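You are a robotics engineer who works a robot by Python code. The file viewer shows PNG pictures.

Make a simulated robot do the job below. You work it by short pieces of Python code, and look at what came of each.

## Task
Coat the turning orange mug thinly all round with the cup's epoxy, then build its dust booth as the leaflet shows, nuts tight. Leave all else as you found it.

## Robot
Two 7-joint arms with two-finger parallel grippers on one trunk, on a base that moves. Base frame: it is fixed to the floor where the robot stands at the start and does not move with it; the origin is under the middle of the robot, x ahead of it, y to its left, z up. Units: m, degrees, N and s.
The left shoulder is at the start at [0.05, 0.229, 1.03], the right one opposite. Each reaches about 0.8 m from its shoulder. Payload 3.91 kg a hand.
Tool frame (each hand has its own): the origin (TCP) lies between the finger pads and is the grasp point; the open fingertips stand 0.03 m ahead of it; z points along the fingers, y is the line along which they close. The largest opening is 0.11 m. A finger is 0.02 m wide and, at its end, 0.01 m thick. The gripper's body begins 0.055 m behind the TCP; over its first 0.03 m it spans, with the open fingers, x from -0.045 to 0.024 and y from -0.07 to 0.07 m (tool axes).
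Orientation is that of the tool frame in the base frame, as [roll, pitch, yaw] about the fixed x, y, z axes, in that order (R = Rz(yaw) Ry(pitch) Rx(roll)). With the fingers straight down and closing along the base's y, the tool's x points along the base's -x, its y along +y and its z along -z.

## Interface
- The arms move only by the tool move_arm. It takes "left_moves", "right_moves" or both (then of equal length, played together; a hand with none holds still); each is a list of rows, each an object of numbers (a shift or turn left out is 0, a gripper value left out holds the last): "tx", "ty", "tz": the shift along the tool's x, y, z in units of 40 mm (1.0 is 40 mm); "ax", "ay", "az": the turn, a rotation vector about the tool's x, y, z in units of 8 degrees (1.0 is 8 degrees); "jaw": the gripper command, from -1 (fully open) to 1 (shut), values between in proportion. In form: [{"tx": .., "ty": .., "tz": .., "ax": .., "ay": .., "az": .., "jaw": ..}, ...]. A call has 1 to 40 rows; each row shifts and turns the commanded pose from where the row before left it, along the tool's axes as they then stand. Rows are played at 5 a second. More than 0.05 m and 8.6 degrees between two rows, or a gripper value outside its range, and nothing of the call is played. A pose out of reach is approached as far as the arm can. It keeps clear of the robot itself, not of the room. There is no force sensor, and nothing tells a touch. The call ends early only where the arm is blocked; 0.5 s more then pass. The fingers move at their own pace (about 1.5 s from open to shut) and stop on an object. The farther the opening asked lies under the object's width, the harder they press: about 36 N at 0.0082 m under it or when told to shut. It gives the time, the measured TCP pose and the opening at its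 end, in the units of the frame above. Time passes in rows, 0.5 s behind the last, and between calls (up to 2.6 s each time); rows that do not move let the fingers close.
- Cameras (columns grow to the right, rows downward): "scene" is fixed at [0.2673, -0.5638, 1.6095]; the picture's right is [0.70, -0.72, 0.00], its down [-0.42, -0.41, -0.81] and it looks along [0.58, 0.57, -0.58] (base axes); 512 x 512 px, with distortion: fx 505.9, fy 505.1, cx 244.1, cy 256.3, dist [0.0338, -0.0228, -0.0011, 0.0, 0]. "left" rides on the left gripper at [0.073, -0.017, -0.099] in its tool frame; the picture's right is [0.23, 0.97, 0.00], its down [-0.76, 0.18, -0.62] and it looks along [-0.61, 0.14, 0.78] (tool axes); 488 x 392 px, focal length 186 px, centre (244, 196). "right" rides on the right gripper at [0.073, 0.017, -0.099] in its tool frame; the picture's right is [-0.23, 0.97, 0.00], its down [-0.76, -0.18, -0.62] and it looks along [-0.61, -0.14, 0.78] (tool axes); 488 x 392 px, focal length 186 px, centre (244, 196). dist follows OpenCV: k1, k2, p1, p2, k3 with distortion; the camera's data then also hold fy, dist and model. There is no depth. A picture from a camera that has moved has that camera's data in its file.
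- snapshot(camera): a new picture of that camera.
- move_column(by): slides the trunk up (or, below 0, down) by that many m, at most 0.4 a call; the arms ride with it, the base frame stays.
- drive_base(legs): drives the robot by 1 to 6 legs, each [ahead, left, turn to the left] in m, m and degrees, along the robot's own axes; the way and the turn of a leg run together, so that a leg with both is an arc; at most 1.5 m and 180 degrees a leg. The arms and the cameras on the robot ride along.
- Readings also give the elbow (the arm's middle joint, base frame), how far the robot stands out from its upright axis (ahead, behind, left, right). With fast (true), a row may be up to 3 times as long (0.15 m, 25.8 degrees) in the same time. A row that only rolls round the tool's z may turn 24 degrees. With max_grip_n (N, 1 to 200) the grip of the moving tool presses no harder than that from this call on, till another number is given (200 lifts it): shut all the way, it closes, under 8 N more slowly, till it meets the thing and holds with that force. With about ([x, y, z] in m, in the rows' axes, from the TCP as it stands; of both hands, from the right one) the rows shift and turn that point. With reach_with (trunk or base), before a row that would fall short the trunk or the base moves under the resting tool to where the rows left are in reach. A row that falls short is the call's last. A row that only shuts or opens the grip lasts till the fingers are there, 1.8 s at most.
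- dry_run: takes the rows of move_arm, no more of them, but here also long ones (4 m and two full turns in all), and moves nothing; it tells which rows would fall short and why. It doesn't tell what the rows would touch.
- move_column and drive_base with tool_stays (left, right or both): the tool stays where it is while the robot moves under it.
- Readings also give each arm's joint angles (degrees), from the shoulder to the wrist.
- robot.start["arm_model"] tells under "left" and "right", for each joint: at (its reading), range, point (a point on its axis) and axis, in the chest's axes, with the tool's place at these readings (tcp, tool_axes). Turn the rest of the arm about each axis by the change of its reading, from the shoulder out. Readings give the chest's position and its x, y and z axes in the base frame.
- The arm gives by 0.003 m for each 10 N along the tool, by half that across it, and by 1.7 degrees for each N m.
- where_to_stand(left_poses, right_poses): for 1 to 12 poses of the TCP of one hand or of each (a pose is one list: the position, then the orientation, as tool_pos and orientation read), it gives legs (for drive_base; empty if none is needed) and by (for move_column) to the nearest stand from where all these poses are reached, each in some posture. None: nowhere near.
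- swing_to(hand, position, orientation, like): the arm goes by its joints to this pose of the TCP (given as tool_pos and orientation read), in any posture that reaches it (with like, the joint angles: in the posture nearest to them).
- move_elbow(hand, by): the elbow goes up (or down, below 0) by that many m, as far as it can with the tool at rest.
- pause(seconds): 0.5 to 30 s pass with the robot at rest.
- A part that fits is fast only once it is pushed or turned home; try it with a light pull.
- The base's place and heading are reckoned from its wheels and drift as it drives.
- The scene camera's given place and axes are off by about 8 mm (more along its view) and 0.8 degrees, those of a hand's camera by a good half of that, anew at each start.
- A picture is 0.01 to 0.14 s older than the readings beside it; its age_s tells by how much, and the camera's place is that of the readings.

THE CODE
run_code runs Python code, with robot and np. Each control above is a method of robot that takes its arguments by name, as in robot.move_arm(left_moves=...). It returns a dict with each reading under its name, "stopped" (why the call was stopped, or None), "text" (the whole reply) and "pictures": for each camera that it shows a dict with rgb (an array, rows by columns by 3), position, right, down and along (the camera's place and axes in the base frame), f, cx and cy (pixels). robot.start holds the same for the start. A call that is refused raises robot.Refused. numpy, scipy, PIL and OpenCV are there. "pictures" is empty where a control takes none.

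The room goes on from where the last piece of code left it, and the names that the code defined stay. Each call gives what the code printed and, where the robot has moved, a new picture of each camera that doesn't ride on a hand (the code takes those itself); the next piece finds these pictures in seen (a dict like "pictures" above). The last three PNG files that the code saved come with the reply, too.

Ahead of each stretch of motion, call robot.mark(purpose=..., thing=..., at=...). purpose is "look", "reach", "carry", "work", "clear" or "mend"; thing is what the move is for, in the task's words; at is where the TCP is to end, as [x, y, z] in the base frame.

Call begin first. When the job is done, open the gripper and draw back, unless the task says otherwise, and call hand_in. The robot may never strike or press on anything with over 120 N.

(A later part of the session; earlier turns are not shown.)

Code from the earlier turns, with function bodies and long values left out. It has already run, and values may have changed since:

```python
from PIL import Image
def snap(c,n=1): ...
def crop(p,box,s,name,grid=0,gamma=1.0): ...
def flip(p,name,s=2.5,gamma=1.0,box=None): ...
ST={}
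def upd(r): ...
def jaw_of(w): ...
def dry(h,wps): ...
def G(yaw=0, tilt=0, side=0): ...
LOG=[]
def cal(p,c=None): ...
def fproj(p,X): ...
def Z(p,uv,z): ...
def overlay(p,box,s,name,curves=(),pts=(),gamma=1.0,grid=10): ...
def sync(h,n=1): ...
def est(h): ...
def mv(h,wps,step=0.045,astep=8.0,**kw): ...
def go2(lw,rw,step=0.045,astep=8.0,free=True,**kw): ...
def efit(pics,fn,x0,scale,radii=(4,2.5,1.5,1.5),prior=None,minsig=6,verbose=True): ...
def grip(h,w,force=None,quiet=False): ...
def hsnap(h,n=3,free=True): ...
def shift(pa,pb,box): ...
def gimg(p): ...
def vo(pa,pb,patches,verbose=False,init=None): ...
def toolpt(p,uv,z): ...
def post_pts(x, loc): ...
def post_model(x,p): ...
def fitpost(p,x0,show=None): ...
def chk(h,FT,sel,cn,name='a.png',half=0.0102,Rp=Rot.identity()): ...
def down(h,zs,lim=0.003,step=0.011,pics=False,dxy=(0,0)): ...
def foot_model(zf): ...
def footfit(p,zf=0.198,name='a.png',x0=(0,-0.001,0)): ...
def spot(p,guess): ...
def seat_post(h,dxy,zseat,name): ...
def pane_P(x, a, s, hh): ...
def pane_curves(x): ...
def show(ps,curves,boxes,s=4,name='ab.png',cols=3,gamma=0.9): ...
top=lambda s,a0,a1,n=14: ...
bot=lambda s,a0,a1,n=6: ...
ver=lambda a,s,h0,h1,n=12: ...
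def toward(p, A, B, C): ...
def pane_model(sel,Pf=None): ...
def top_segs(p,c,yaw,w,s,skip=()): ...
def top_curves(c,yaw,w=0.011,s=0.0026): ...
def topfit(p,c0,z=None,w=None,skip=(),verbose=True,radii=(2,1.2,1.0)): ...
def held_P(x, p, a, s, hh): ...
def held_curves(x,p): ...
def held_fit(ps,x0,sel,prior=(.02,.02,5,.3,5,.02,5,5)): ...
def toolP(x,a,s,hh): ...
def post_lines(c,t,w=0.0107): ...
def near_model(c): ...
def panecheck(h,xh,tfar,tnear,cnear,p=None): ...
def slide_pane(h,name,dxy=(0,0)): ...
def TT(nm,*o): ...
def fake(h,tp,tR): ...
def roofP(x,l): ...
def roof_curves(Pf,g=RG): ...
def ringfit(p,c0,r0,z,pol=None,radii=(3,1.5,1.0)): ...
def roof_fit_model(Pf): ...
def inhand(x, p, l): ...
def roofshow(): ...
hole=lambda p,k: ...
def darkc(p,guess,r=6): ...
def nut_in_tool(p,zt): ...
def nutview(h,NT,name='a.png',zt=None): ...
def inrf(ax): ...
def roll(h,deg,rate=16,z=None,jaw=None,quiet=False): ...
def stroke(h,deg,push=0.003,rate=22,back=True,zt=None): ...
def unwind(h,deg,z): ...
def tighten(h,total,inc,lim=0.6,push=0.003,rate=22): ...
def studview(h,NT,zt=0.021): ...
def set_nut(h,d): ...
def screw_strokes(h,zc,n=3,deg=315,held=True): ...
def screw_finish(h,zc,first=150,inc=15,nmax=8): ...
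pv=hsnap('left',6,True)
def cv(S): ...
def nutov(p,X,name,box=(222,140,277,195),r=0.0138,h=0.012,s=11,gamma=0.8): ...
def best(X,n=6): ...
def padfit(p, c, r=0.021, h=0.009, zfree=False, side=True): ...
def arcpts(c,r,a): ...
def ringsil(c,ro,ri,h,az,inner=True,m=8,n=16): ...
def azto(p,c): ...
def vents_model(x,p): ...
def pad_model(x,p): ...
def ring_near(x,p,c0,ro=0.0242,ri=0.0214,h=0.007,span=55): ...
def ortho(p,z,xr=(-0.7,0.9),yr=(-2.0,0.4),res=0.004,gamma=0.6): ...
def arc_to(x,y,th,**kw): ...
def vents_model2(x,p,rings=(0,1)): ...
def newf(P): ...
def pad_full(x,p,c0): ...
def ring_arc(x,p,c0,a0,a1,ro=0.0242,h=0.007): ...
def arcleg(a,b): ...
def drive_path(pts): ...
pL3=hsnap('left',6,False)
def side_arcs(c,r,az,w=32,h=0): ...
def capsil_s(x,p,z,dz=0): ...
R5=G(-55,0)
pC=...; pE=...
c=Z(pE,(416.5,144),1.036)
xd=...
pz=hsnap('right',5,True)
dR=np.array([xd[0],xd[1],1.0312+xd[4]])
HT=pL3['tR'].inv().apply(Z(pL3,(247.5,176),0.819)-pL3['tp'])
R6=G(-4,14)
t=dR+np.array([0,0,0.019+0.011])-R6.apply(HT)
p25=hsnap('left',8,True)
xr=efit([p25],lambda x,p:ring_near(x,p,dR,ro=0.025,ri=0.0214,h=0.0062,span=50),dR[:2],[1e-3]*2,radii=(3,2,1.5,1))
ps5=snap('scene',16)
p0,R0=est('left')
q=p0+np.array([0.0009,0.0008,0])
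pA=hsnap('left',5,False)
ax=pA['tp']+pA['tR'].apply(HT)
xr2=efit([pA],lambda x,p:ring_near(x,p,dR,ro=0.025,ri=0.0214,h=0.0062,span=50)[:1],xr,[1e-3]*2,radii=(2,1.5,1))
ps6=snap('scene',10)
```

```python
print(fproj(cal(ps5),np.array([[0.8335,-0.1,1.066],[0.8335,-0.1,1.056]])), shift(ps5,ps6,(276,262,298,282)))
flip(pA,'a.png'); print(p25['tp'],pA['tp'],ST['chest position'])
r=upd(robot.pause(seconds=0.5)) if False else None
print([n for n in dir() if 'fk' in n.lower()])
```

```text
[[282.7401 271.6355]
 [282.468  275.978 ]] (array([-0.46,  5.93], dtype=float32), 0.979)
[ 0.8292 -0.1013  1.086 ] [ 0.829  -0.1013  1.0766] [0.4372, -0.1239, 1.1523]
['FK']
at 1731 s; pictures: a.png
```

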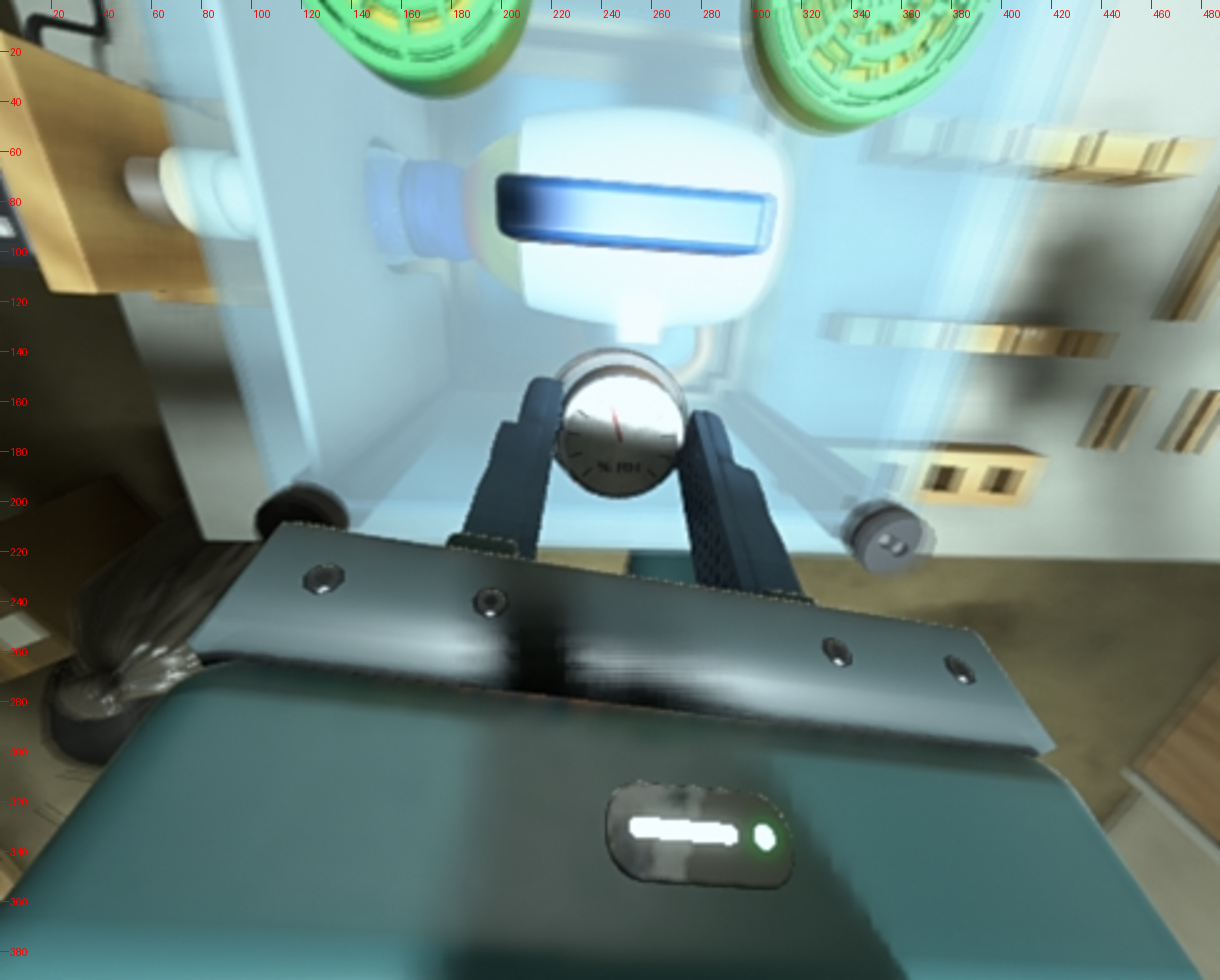

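```python
r=robot.snapshot(camera='left'); print(r.get('left_tool_pos'))
pA=hsnap('left',4,False)
robot.mark(purpose='work',thing='press the hygrometer home and try it',at=[0.830,-0.1005,1.070])
ok,s=down('left',[1.0615],lim=0.02,step=0.002); pC=hsnap('left',4,False)
zh_=pC['tp'][2]
ok,s=down('left',[zh_+0.003],lim=0.02,step=0.003); pE=hsnap('left',4,False)
for nm,a,b in (('A-C',pA,pC),('C-E',pC,pE)):
    print(nm,shift(a,b,(332,195,380,232)),shift(a,b,(100,185,145,208)),shift(a,b,(228,165,268,197)))
flip(pE,'a.png'); ps7=snap('scene',10); crop(ps7,(262,255,312,302),20,'b.png',5,0.8); print(shift(ps6,ps7,(276,268,298,288)))
```

```text
None
t=1735.7 left at [ 0.8301 -0.1005  1.0615] res mm [-1.9  1.4  8.1] deg [-0.  -0.5  0. ] open 0.0401 q [121.2, 19.3, -102.6, 111.3, -77.4, 76.7, 83.7]
t=1737.7 left at [ 0.8301 -0.1005  1.0726] res mm [-1.1  0.9 -0.6] deg [-0.  -0.2 -0.1] open 0.0401 q [121.5, 19.3, -102.2, 110.9, -76.6, 77.3, 83.2]
A-C (array([0.85, 1.09], dtype=float32), 0.995) (array([-0.69,  1.39], dtype=float32), 0.994) (array([-0.17,  0.39], dtype=float32), 0.987)
C-E (array([-1.95, -1.88], dtype=float32), 0.99) (array([ 1.85, -1.92], dtype=float32), 0.998) (array([ 0.09, -0.27], dtype=float32), 0.988)
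(array([ 0.07, -0.86], dtype=float32), 0.988)
at 1741 s; pictures: scene, a.png, b.png
```

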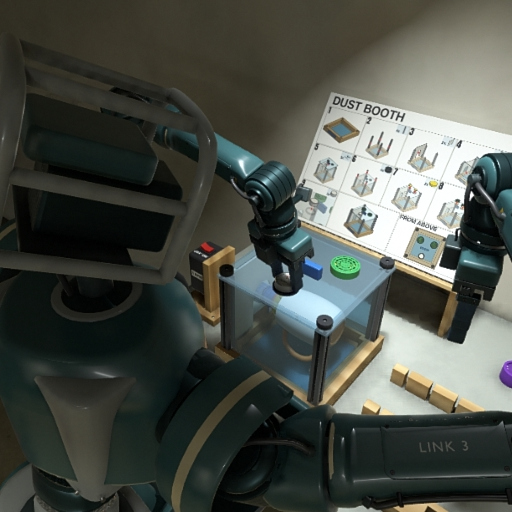

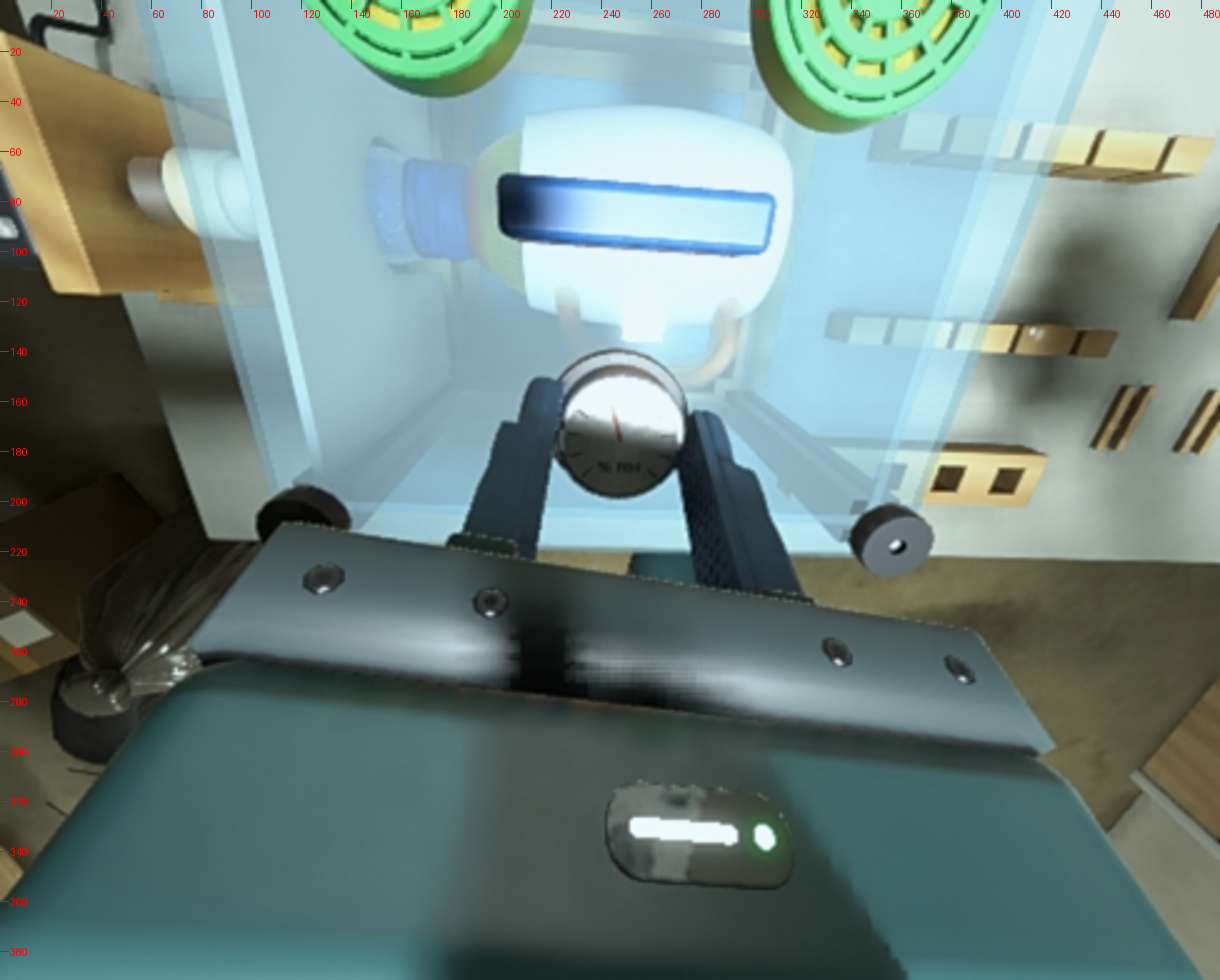

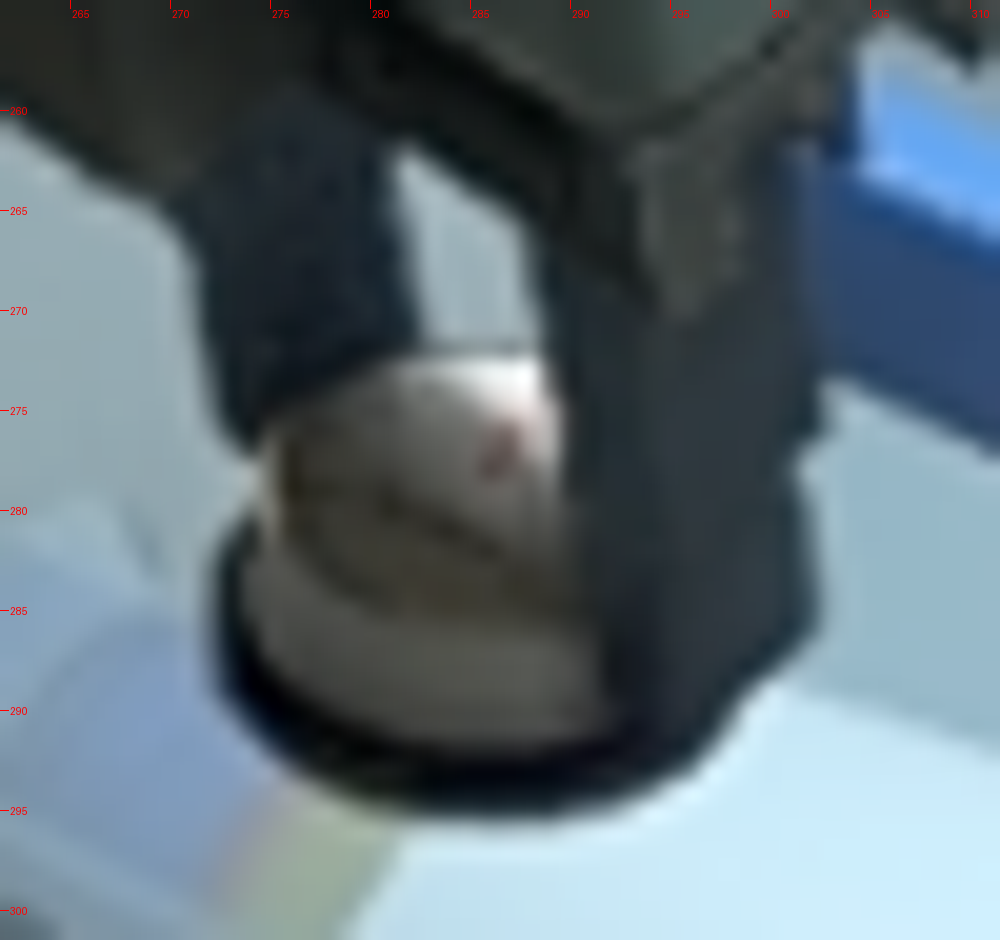

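```python
robot.mark(purpose='work',thing='press the hygrometer home again',at=[0.8292,-0.0997,1.073])
p0,R0=est('left'); q=np.array([0.8296,-0.1000])
mv('left',[(np.r_[q,1.0705],None),(np.r_[q,1.0705],None,jaw_of(0.047)),(np.r_[q,1.0705],None),(np.r_[q,1.0705],None),(np.r_[q,1.0735],None)],free=False,max_grip_n=200)
grip('left',None)
pA=hsnap('left',4,False)
mv('left',[(np.r_[q,1.084],None,None,0.004),(np.r_[q,1.084],None),(np.r_[q,1.0745],None,None,0.003)],free=False)
pB=hsnap('left',4,False); print(shift(pA,pB,(332,190,380,232)),shift(pA,pB,(100,185,145,208)))
crop(pB,(205,120,295,210),11,'a.png',10)
```

```text
t=1742.8 left at [ 0.8296 -0.1     1.0735] res mm [-0.7 -1.3  1.3] deg [ 0.1 -0.2  0.1] open 0.0469 q [121.6, 19.2, -102.0, 111.0, -76.5, 77.4, 83.4]
t=1743.8 left grip open 0.0399 res mm [-1.9  0.5  0.3] deg [-0.  -0.2  0. ]
t=1746.6 left at [ 0.8296 -0.1     1.0745] res mm [-2.   0.3 -0.8] deg [ 0.1 -0.2  0.1] open 0.0399 q [121.5, 19.4, -101.9, 111.0, -76.6, 77.5, 83.3]
(array([ 0.04, -0.07], dtype=float32), 0.998) (array([-0.04, -0.13], dtype=float32), 0.996)
at 1747 s; pictures: scene, a.png
```

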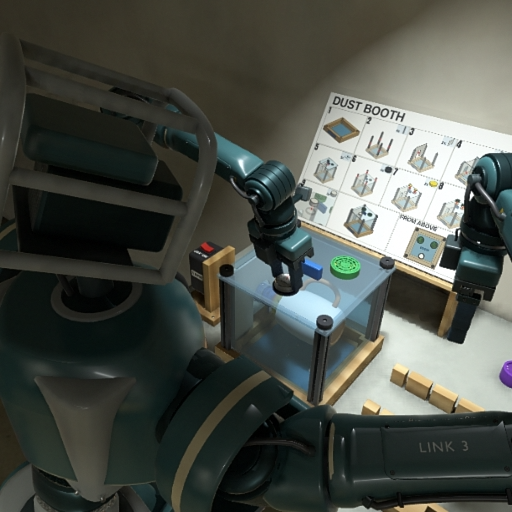

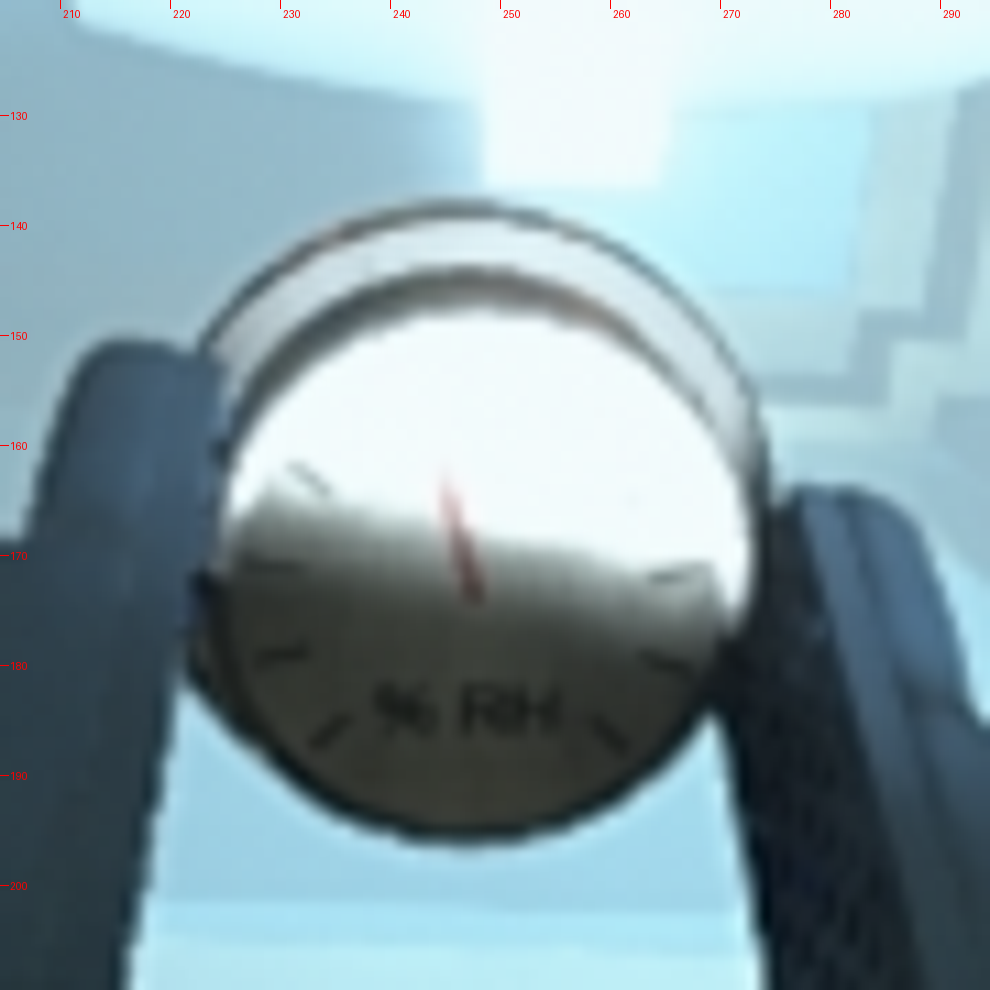

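```python
robot.mark(purpose='work',thing='press the hygrometer home and try it',at=[0.8296,-0.1,1.073])
def rep(nm,p_):
    a=shift(pA,p_,(332,190,380,232)); b=shift(pA,p_,(100,185,145,208)); c=shift(pA,p_,(228,172,268,197))
    print(nm,'hand down mm ~ %.2f'%((a[0][0]-b[0][0])/2/0.85),'dial in hand px',c[0],'reading',np.round(p_['tp'][2],4))
ok,s=down('left',[1.066],lim=0.012,step=0.003); pC=hsnap('left',4,False); rep('25N',pC)
if ok: ok,s=down('left',[1.0595],lim=0.02,step=0.002); pD=hsnap('left',4,False); rep('45N',pD)
ok,s=down('left',[1.0735],lim=0.02,step=0.004); pE=hsnap('left',4,False); rep('0N',pE)
ok,s=down('left',[1.0753],lim=0.02,step=0.004); pF=hsnap('left',4,False); rep('pull',pF)
```

```text
t=1748.4 left at [ 0.8296 -0.1     1.066 ] res mm [-0.1 -1.7  6.9] deg [ 0.1 -0.6 -0. ] open 0.0399 q [122.0, 19.2, -102.8, 111.3, -76.8, 76.7, 83.6]
25N hand down mm ~ 0.93 dial in hand px [-0.23  0.28] reading 1.0729
t=1750.3 left at [ 0.8296 -0.1     1.0595] res mm [-1.5 -0.8 12.6] deg [ 0.  -1.1  0.2] open 0.0399 q [121.9, 19.2, -102.9, 111.6, -77.5, 76.4, 84.0]
45N hand down mm ~ 1.79 dial in hand px [-0.15  1.14] reading 1.0721
t=1752.1 left at [ 0.8296 -0.1     1.0735] res mm [-1.1 -0.9 -1.4] deg [ 0.1 -0.5 -0. ] open 0.0399 q [121.9, 19.3, -102.7, 111.3, -76.7, 76.8, 83.6]
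0N hand down mm ~ 1.51 dial in hand px [-0.07  0.7 ] reading 1.0721
t=1753.5 left at [ 0.8296 -0.1     1.0753] res mm [-0.  -0.5  0.4] deg [ 0.1 -0.1  0.1] open 0.0399 q [122.1, 19.2, -102.4, 110.9, -76.2, 77.1, 83.3]
pull hand down mm ~ -0.65 dial in hand px [0.01 0.58] reading 1.0757
at 1754 s; pictures: scene
```

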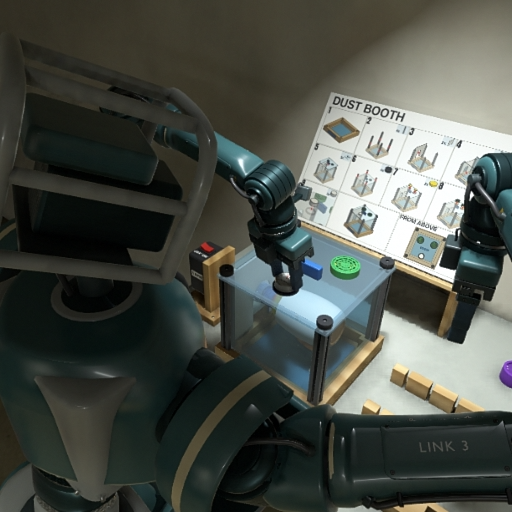

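```python
crop(pv,(295,105,440,215),8,'a.png',0,1.3)
crop(pv,(355,215,450,290),12,'b.png',0,1.3)
pp=LOG[[i for i,q in enumerate(LOG) if q['hand']=='right' and abs(q['tp'][1]+0.035)<0.003 and abs(q['tp'][2]-1.0643)<0.001][-1]]
crop(pp,(0,125,100,260),8,'c.png',0,1.5)
```

```text
at 1754 s; pictures: a.png, b.png, c.png
```

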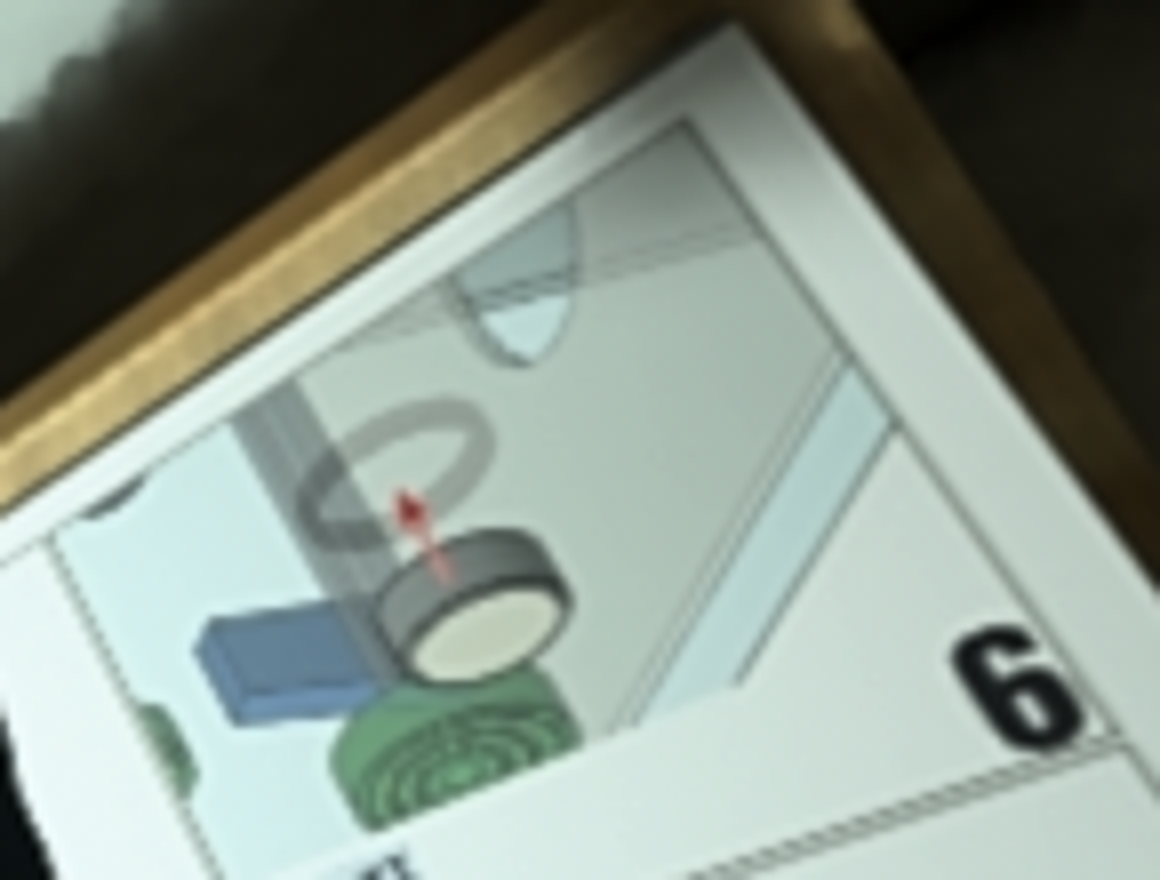

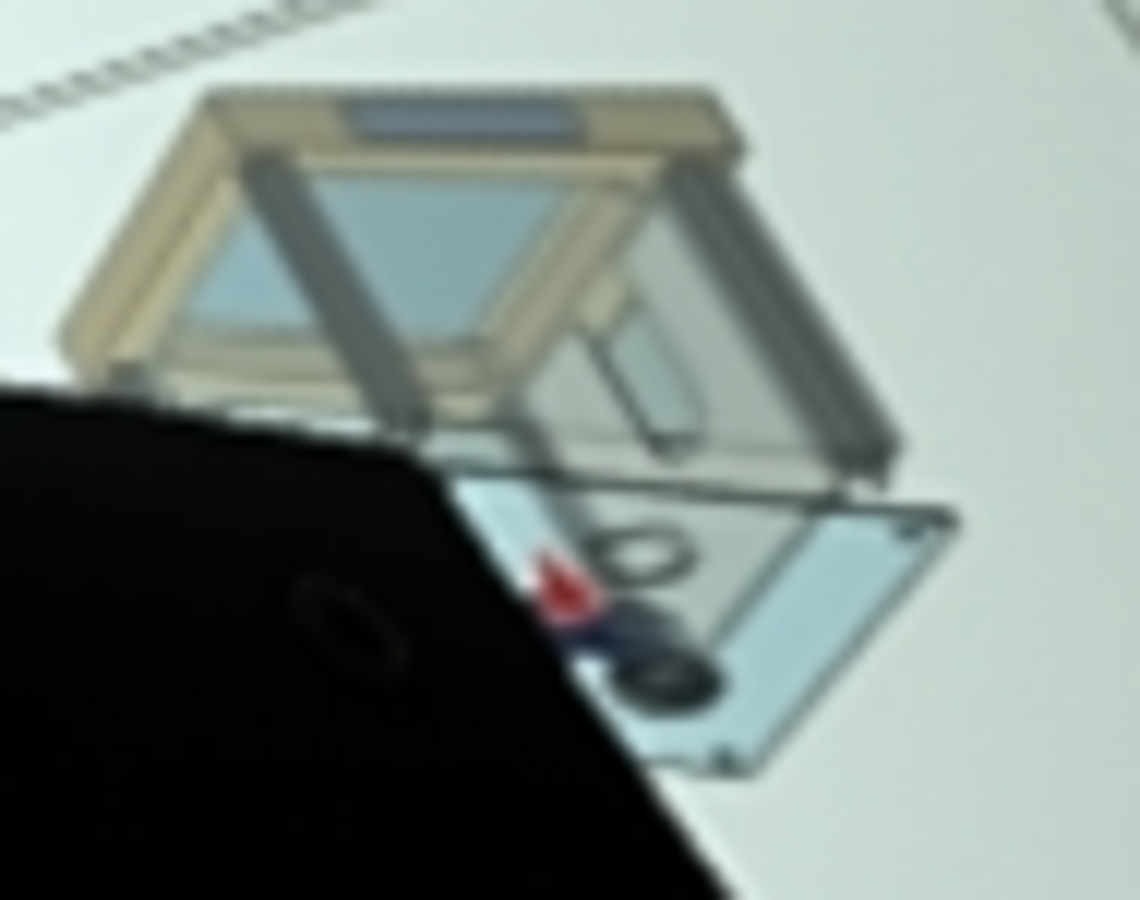

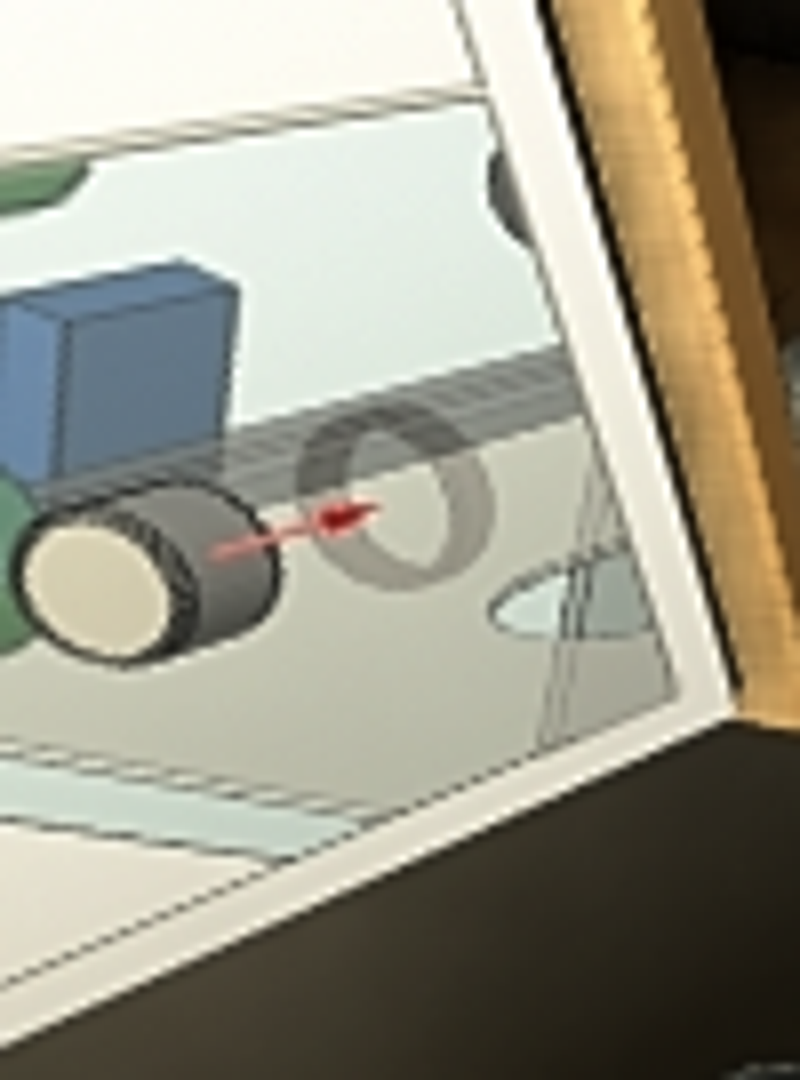

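```python
robot.mark(purpose='work',thing='seat the hygrometer',at=[0.8296,-0.1,1.072])
ok,s=down('left',[1.068],lim=0.02,step=0.003)
robot.mark(purpose='clear',thing='hygrometer',at=[0.74,0.22,1.20])
p0,R0=est('left')
mv('left',[(np.r_[p0[:2],1.0725],None),(np.r_[p0[:2],1.0725],None,jaw_of(0.052)),(np.r_[p0[:2],1.0725],None),(np.r_[p0[:2],1.0725],None),(np.r_[p0[:2]-np.array([0.004,0]),1.10],None,None,0.012),((0.815,-0.085,1.17),G(-4,22),None,0.03)],free=False)
sync('left'); pF1=hsnap('left',6,True); flip(pF1,'a.png'); crop(pF1,(130,10,370,200),5,'b.png',0,1.2)
```

```text
t=1755.3 left at [ 0.8296 -0.1     1.068 ] res mm [-1.6 -0.4  3.4] deg [ 0.1 -0.2  0.1] open 0.0399 q [121.7, 19.1, -102.7, 111.1, -76.8, 76.8, 83.5]
t=1758.2 left at [ 0.815 -0.085  1.17 ] res mm [-0.9 -1.   0.4] deg [-0.1  0.1 -0. ] open 0.0524 q [132.4, 23.5, -95.5, 111.6, -71.3, 83.8, 81.5]
at 1759 s; pictures: scene, a.png, b.png
```

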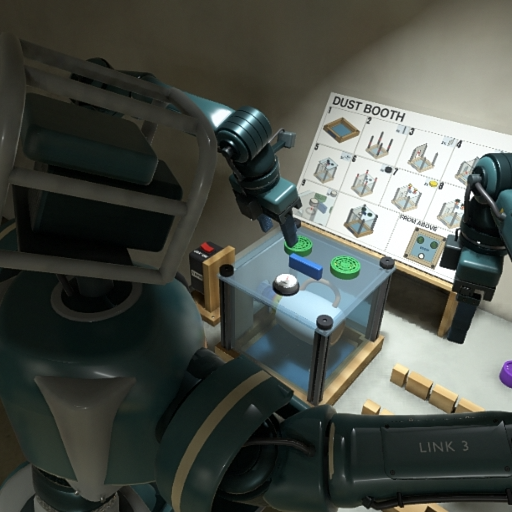

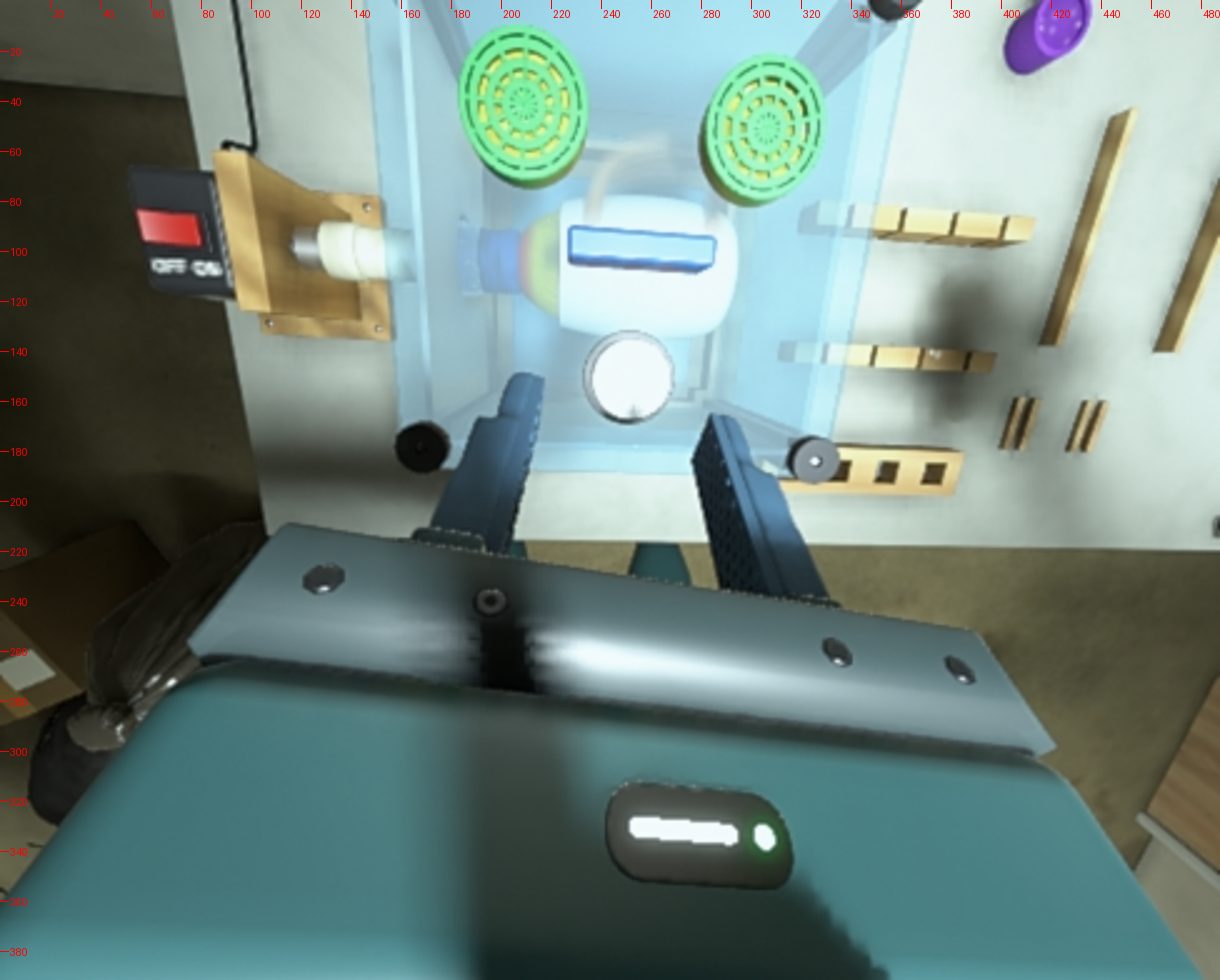

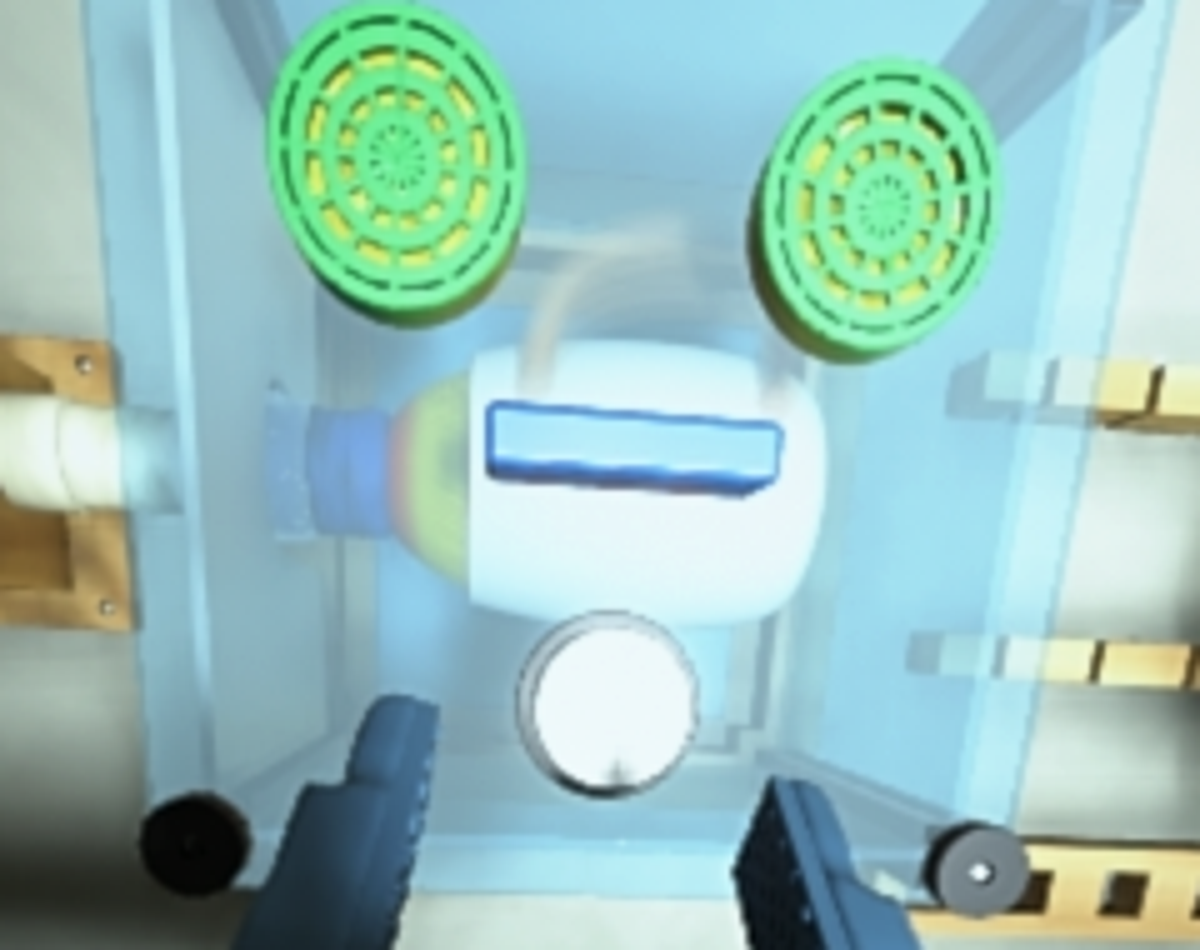

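```python
robot.mark(purpose='clear',thing='dust booth',at=[0.74,0.24,1.18])
r=go2([((0.78,0.08,1.18),G(-4,15),-1.0),((0.74,0.24,1.18),G(-4,10),None,0.025)],[((0.80,-0.48,1.17),G(-70,0),-1.0)])
fr=[snap('scene',1) for i in range(1)]
ims=[]
for k in range(4):
    pk=snap('scene',1); crop(pk,(190,205,410,430),2.7,'t.png',0,0.9); ims.append(Image.open('t.png').copy()); snap('scene',6)
W=Image.new('RGB',(2*ims[0].width,2*ims[0].height))
for i,im in enumerate(ims): W.paste(im,((i%2)*im.width,(i//2)*im.height))
W.save('a.png')
psF=snap('scene',12); crop(psF,(255,222,375,312),10,'b.png',0,0.9)
print(shift(ps6,psF,(276,272,290,290)), ST['left_opening'],ST['right_opening'])
pzz=hsnap('right',1,True); crop(pzz,(130,130,330,250),6,'c.png',0,0.9)
```

```text
t=1762.3 left at [0.74 0.24 1.18] res mm [ 0.6  1.9 -0.1] deg [ 0.   0.2 -0.1] open 0.1099 q [137.3, 81.2, -94.6, 119.6, -66.7, 114.2, 38.0]
t=1762.3 right at [ 0.8  -0.48  1.17] res mm [ 1.3 -0.4  1.7] deg [ 0.1 -0.2 -0.1] open 0.11 q [131.9, 72.5, -99.0, 107.4, -67.6, 115.2, 110.4]
(array([-4.8 ,  9.61], dtype=float32), 0.754) 0.1099 0.11
at 1773 s; pictures: scene, a.png, b.png, c.png
```

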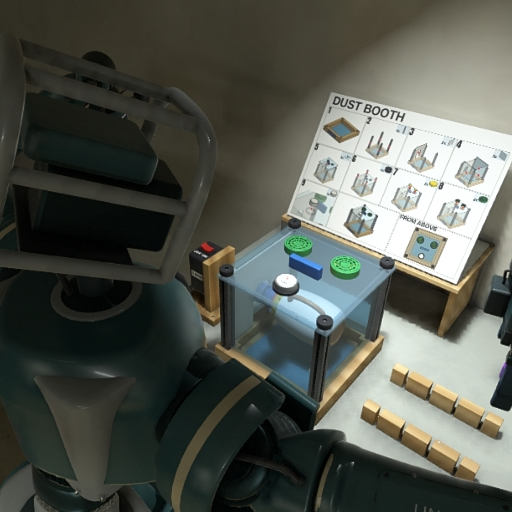

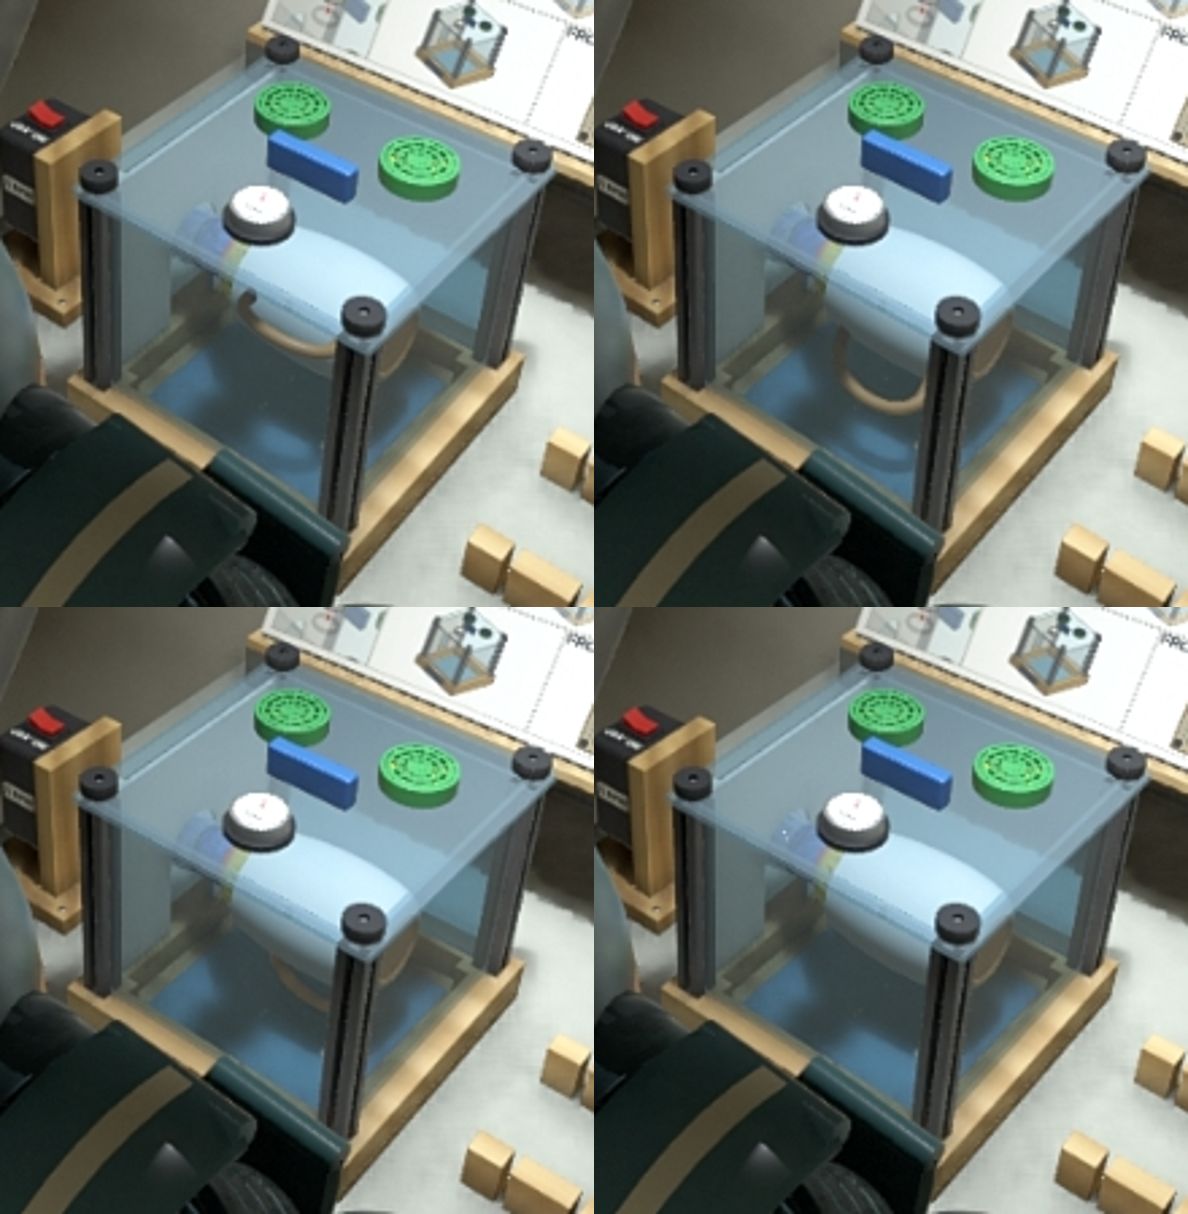

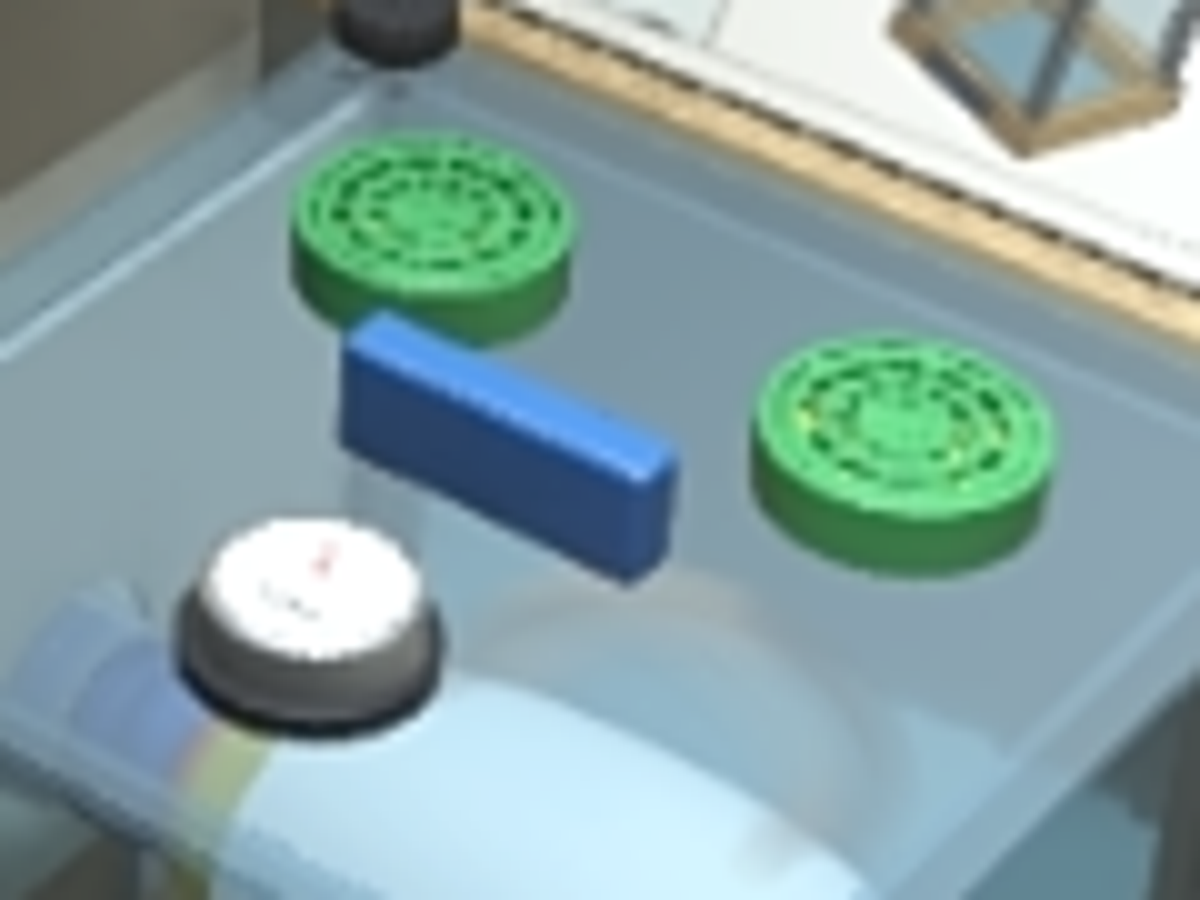

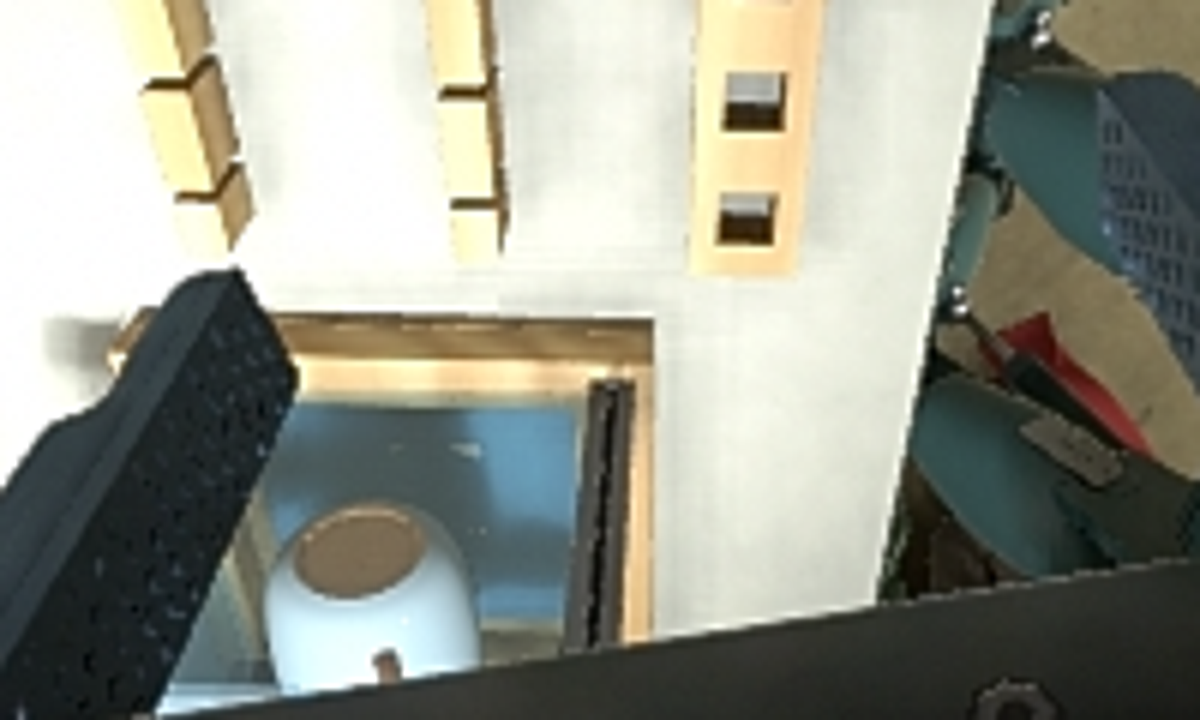

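Request:
hand_in()

```text
Handed in.
```

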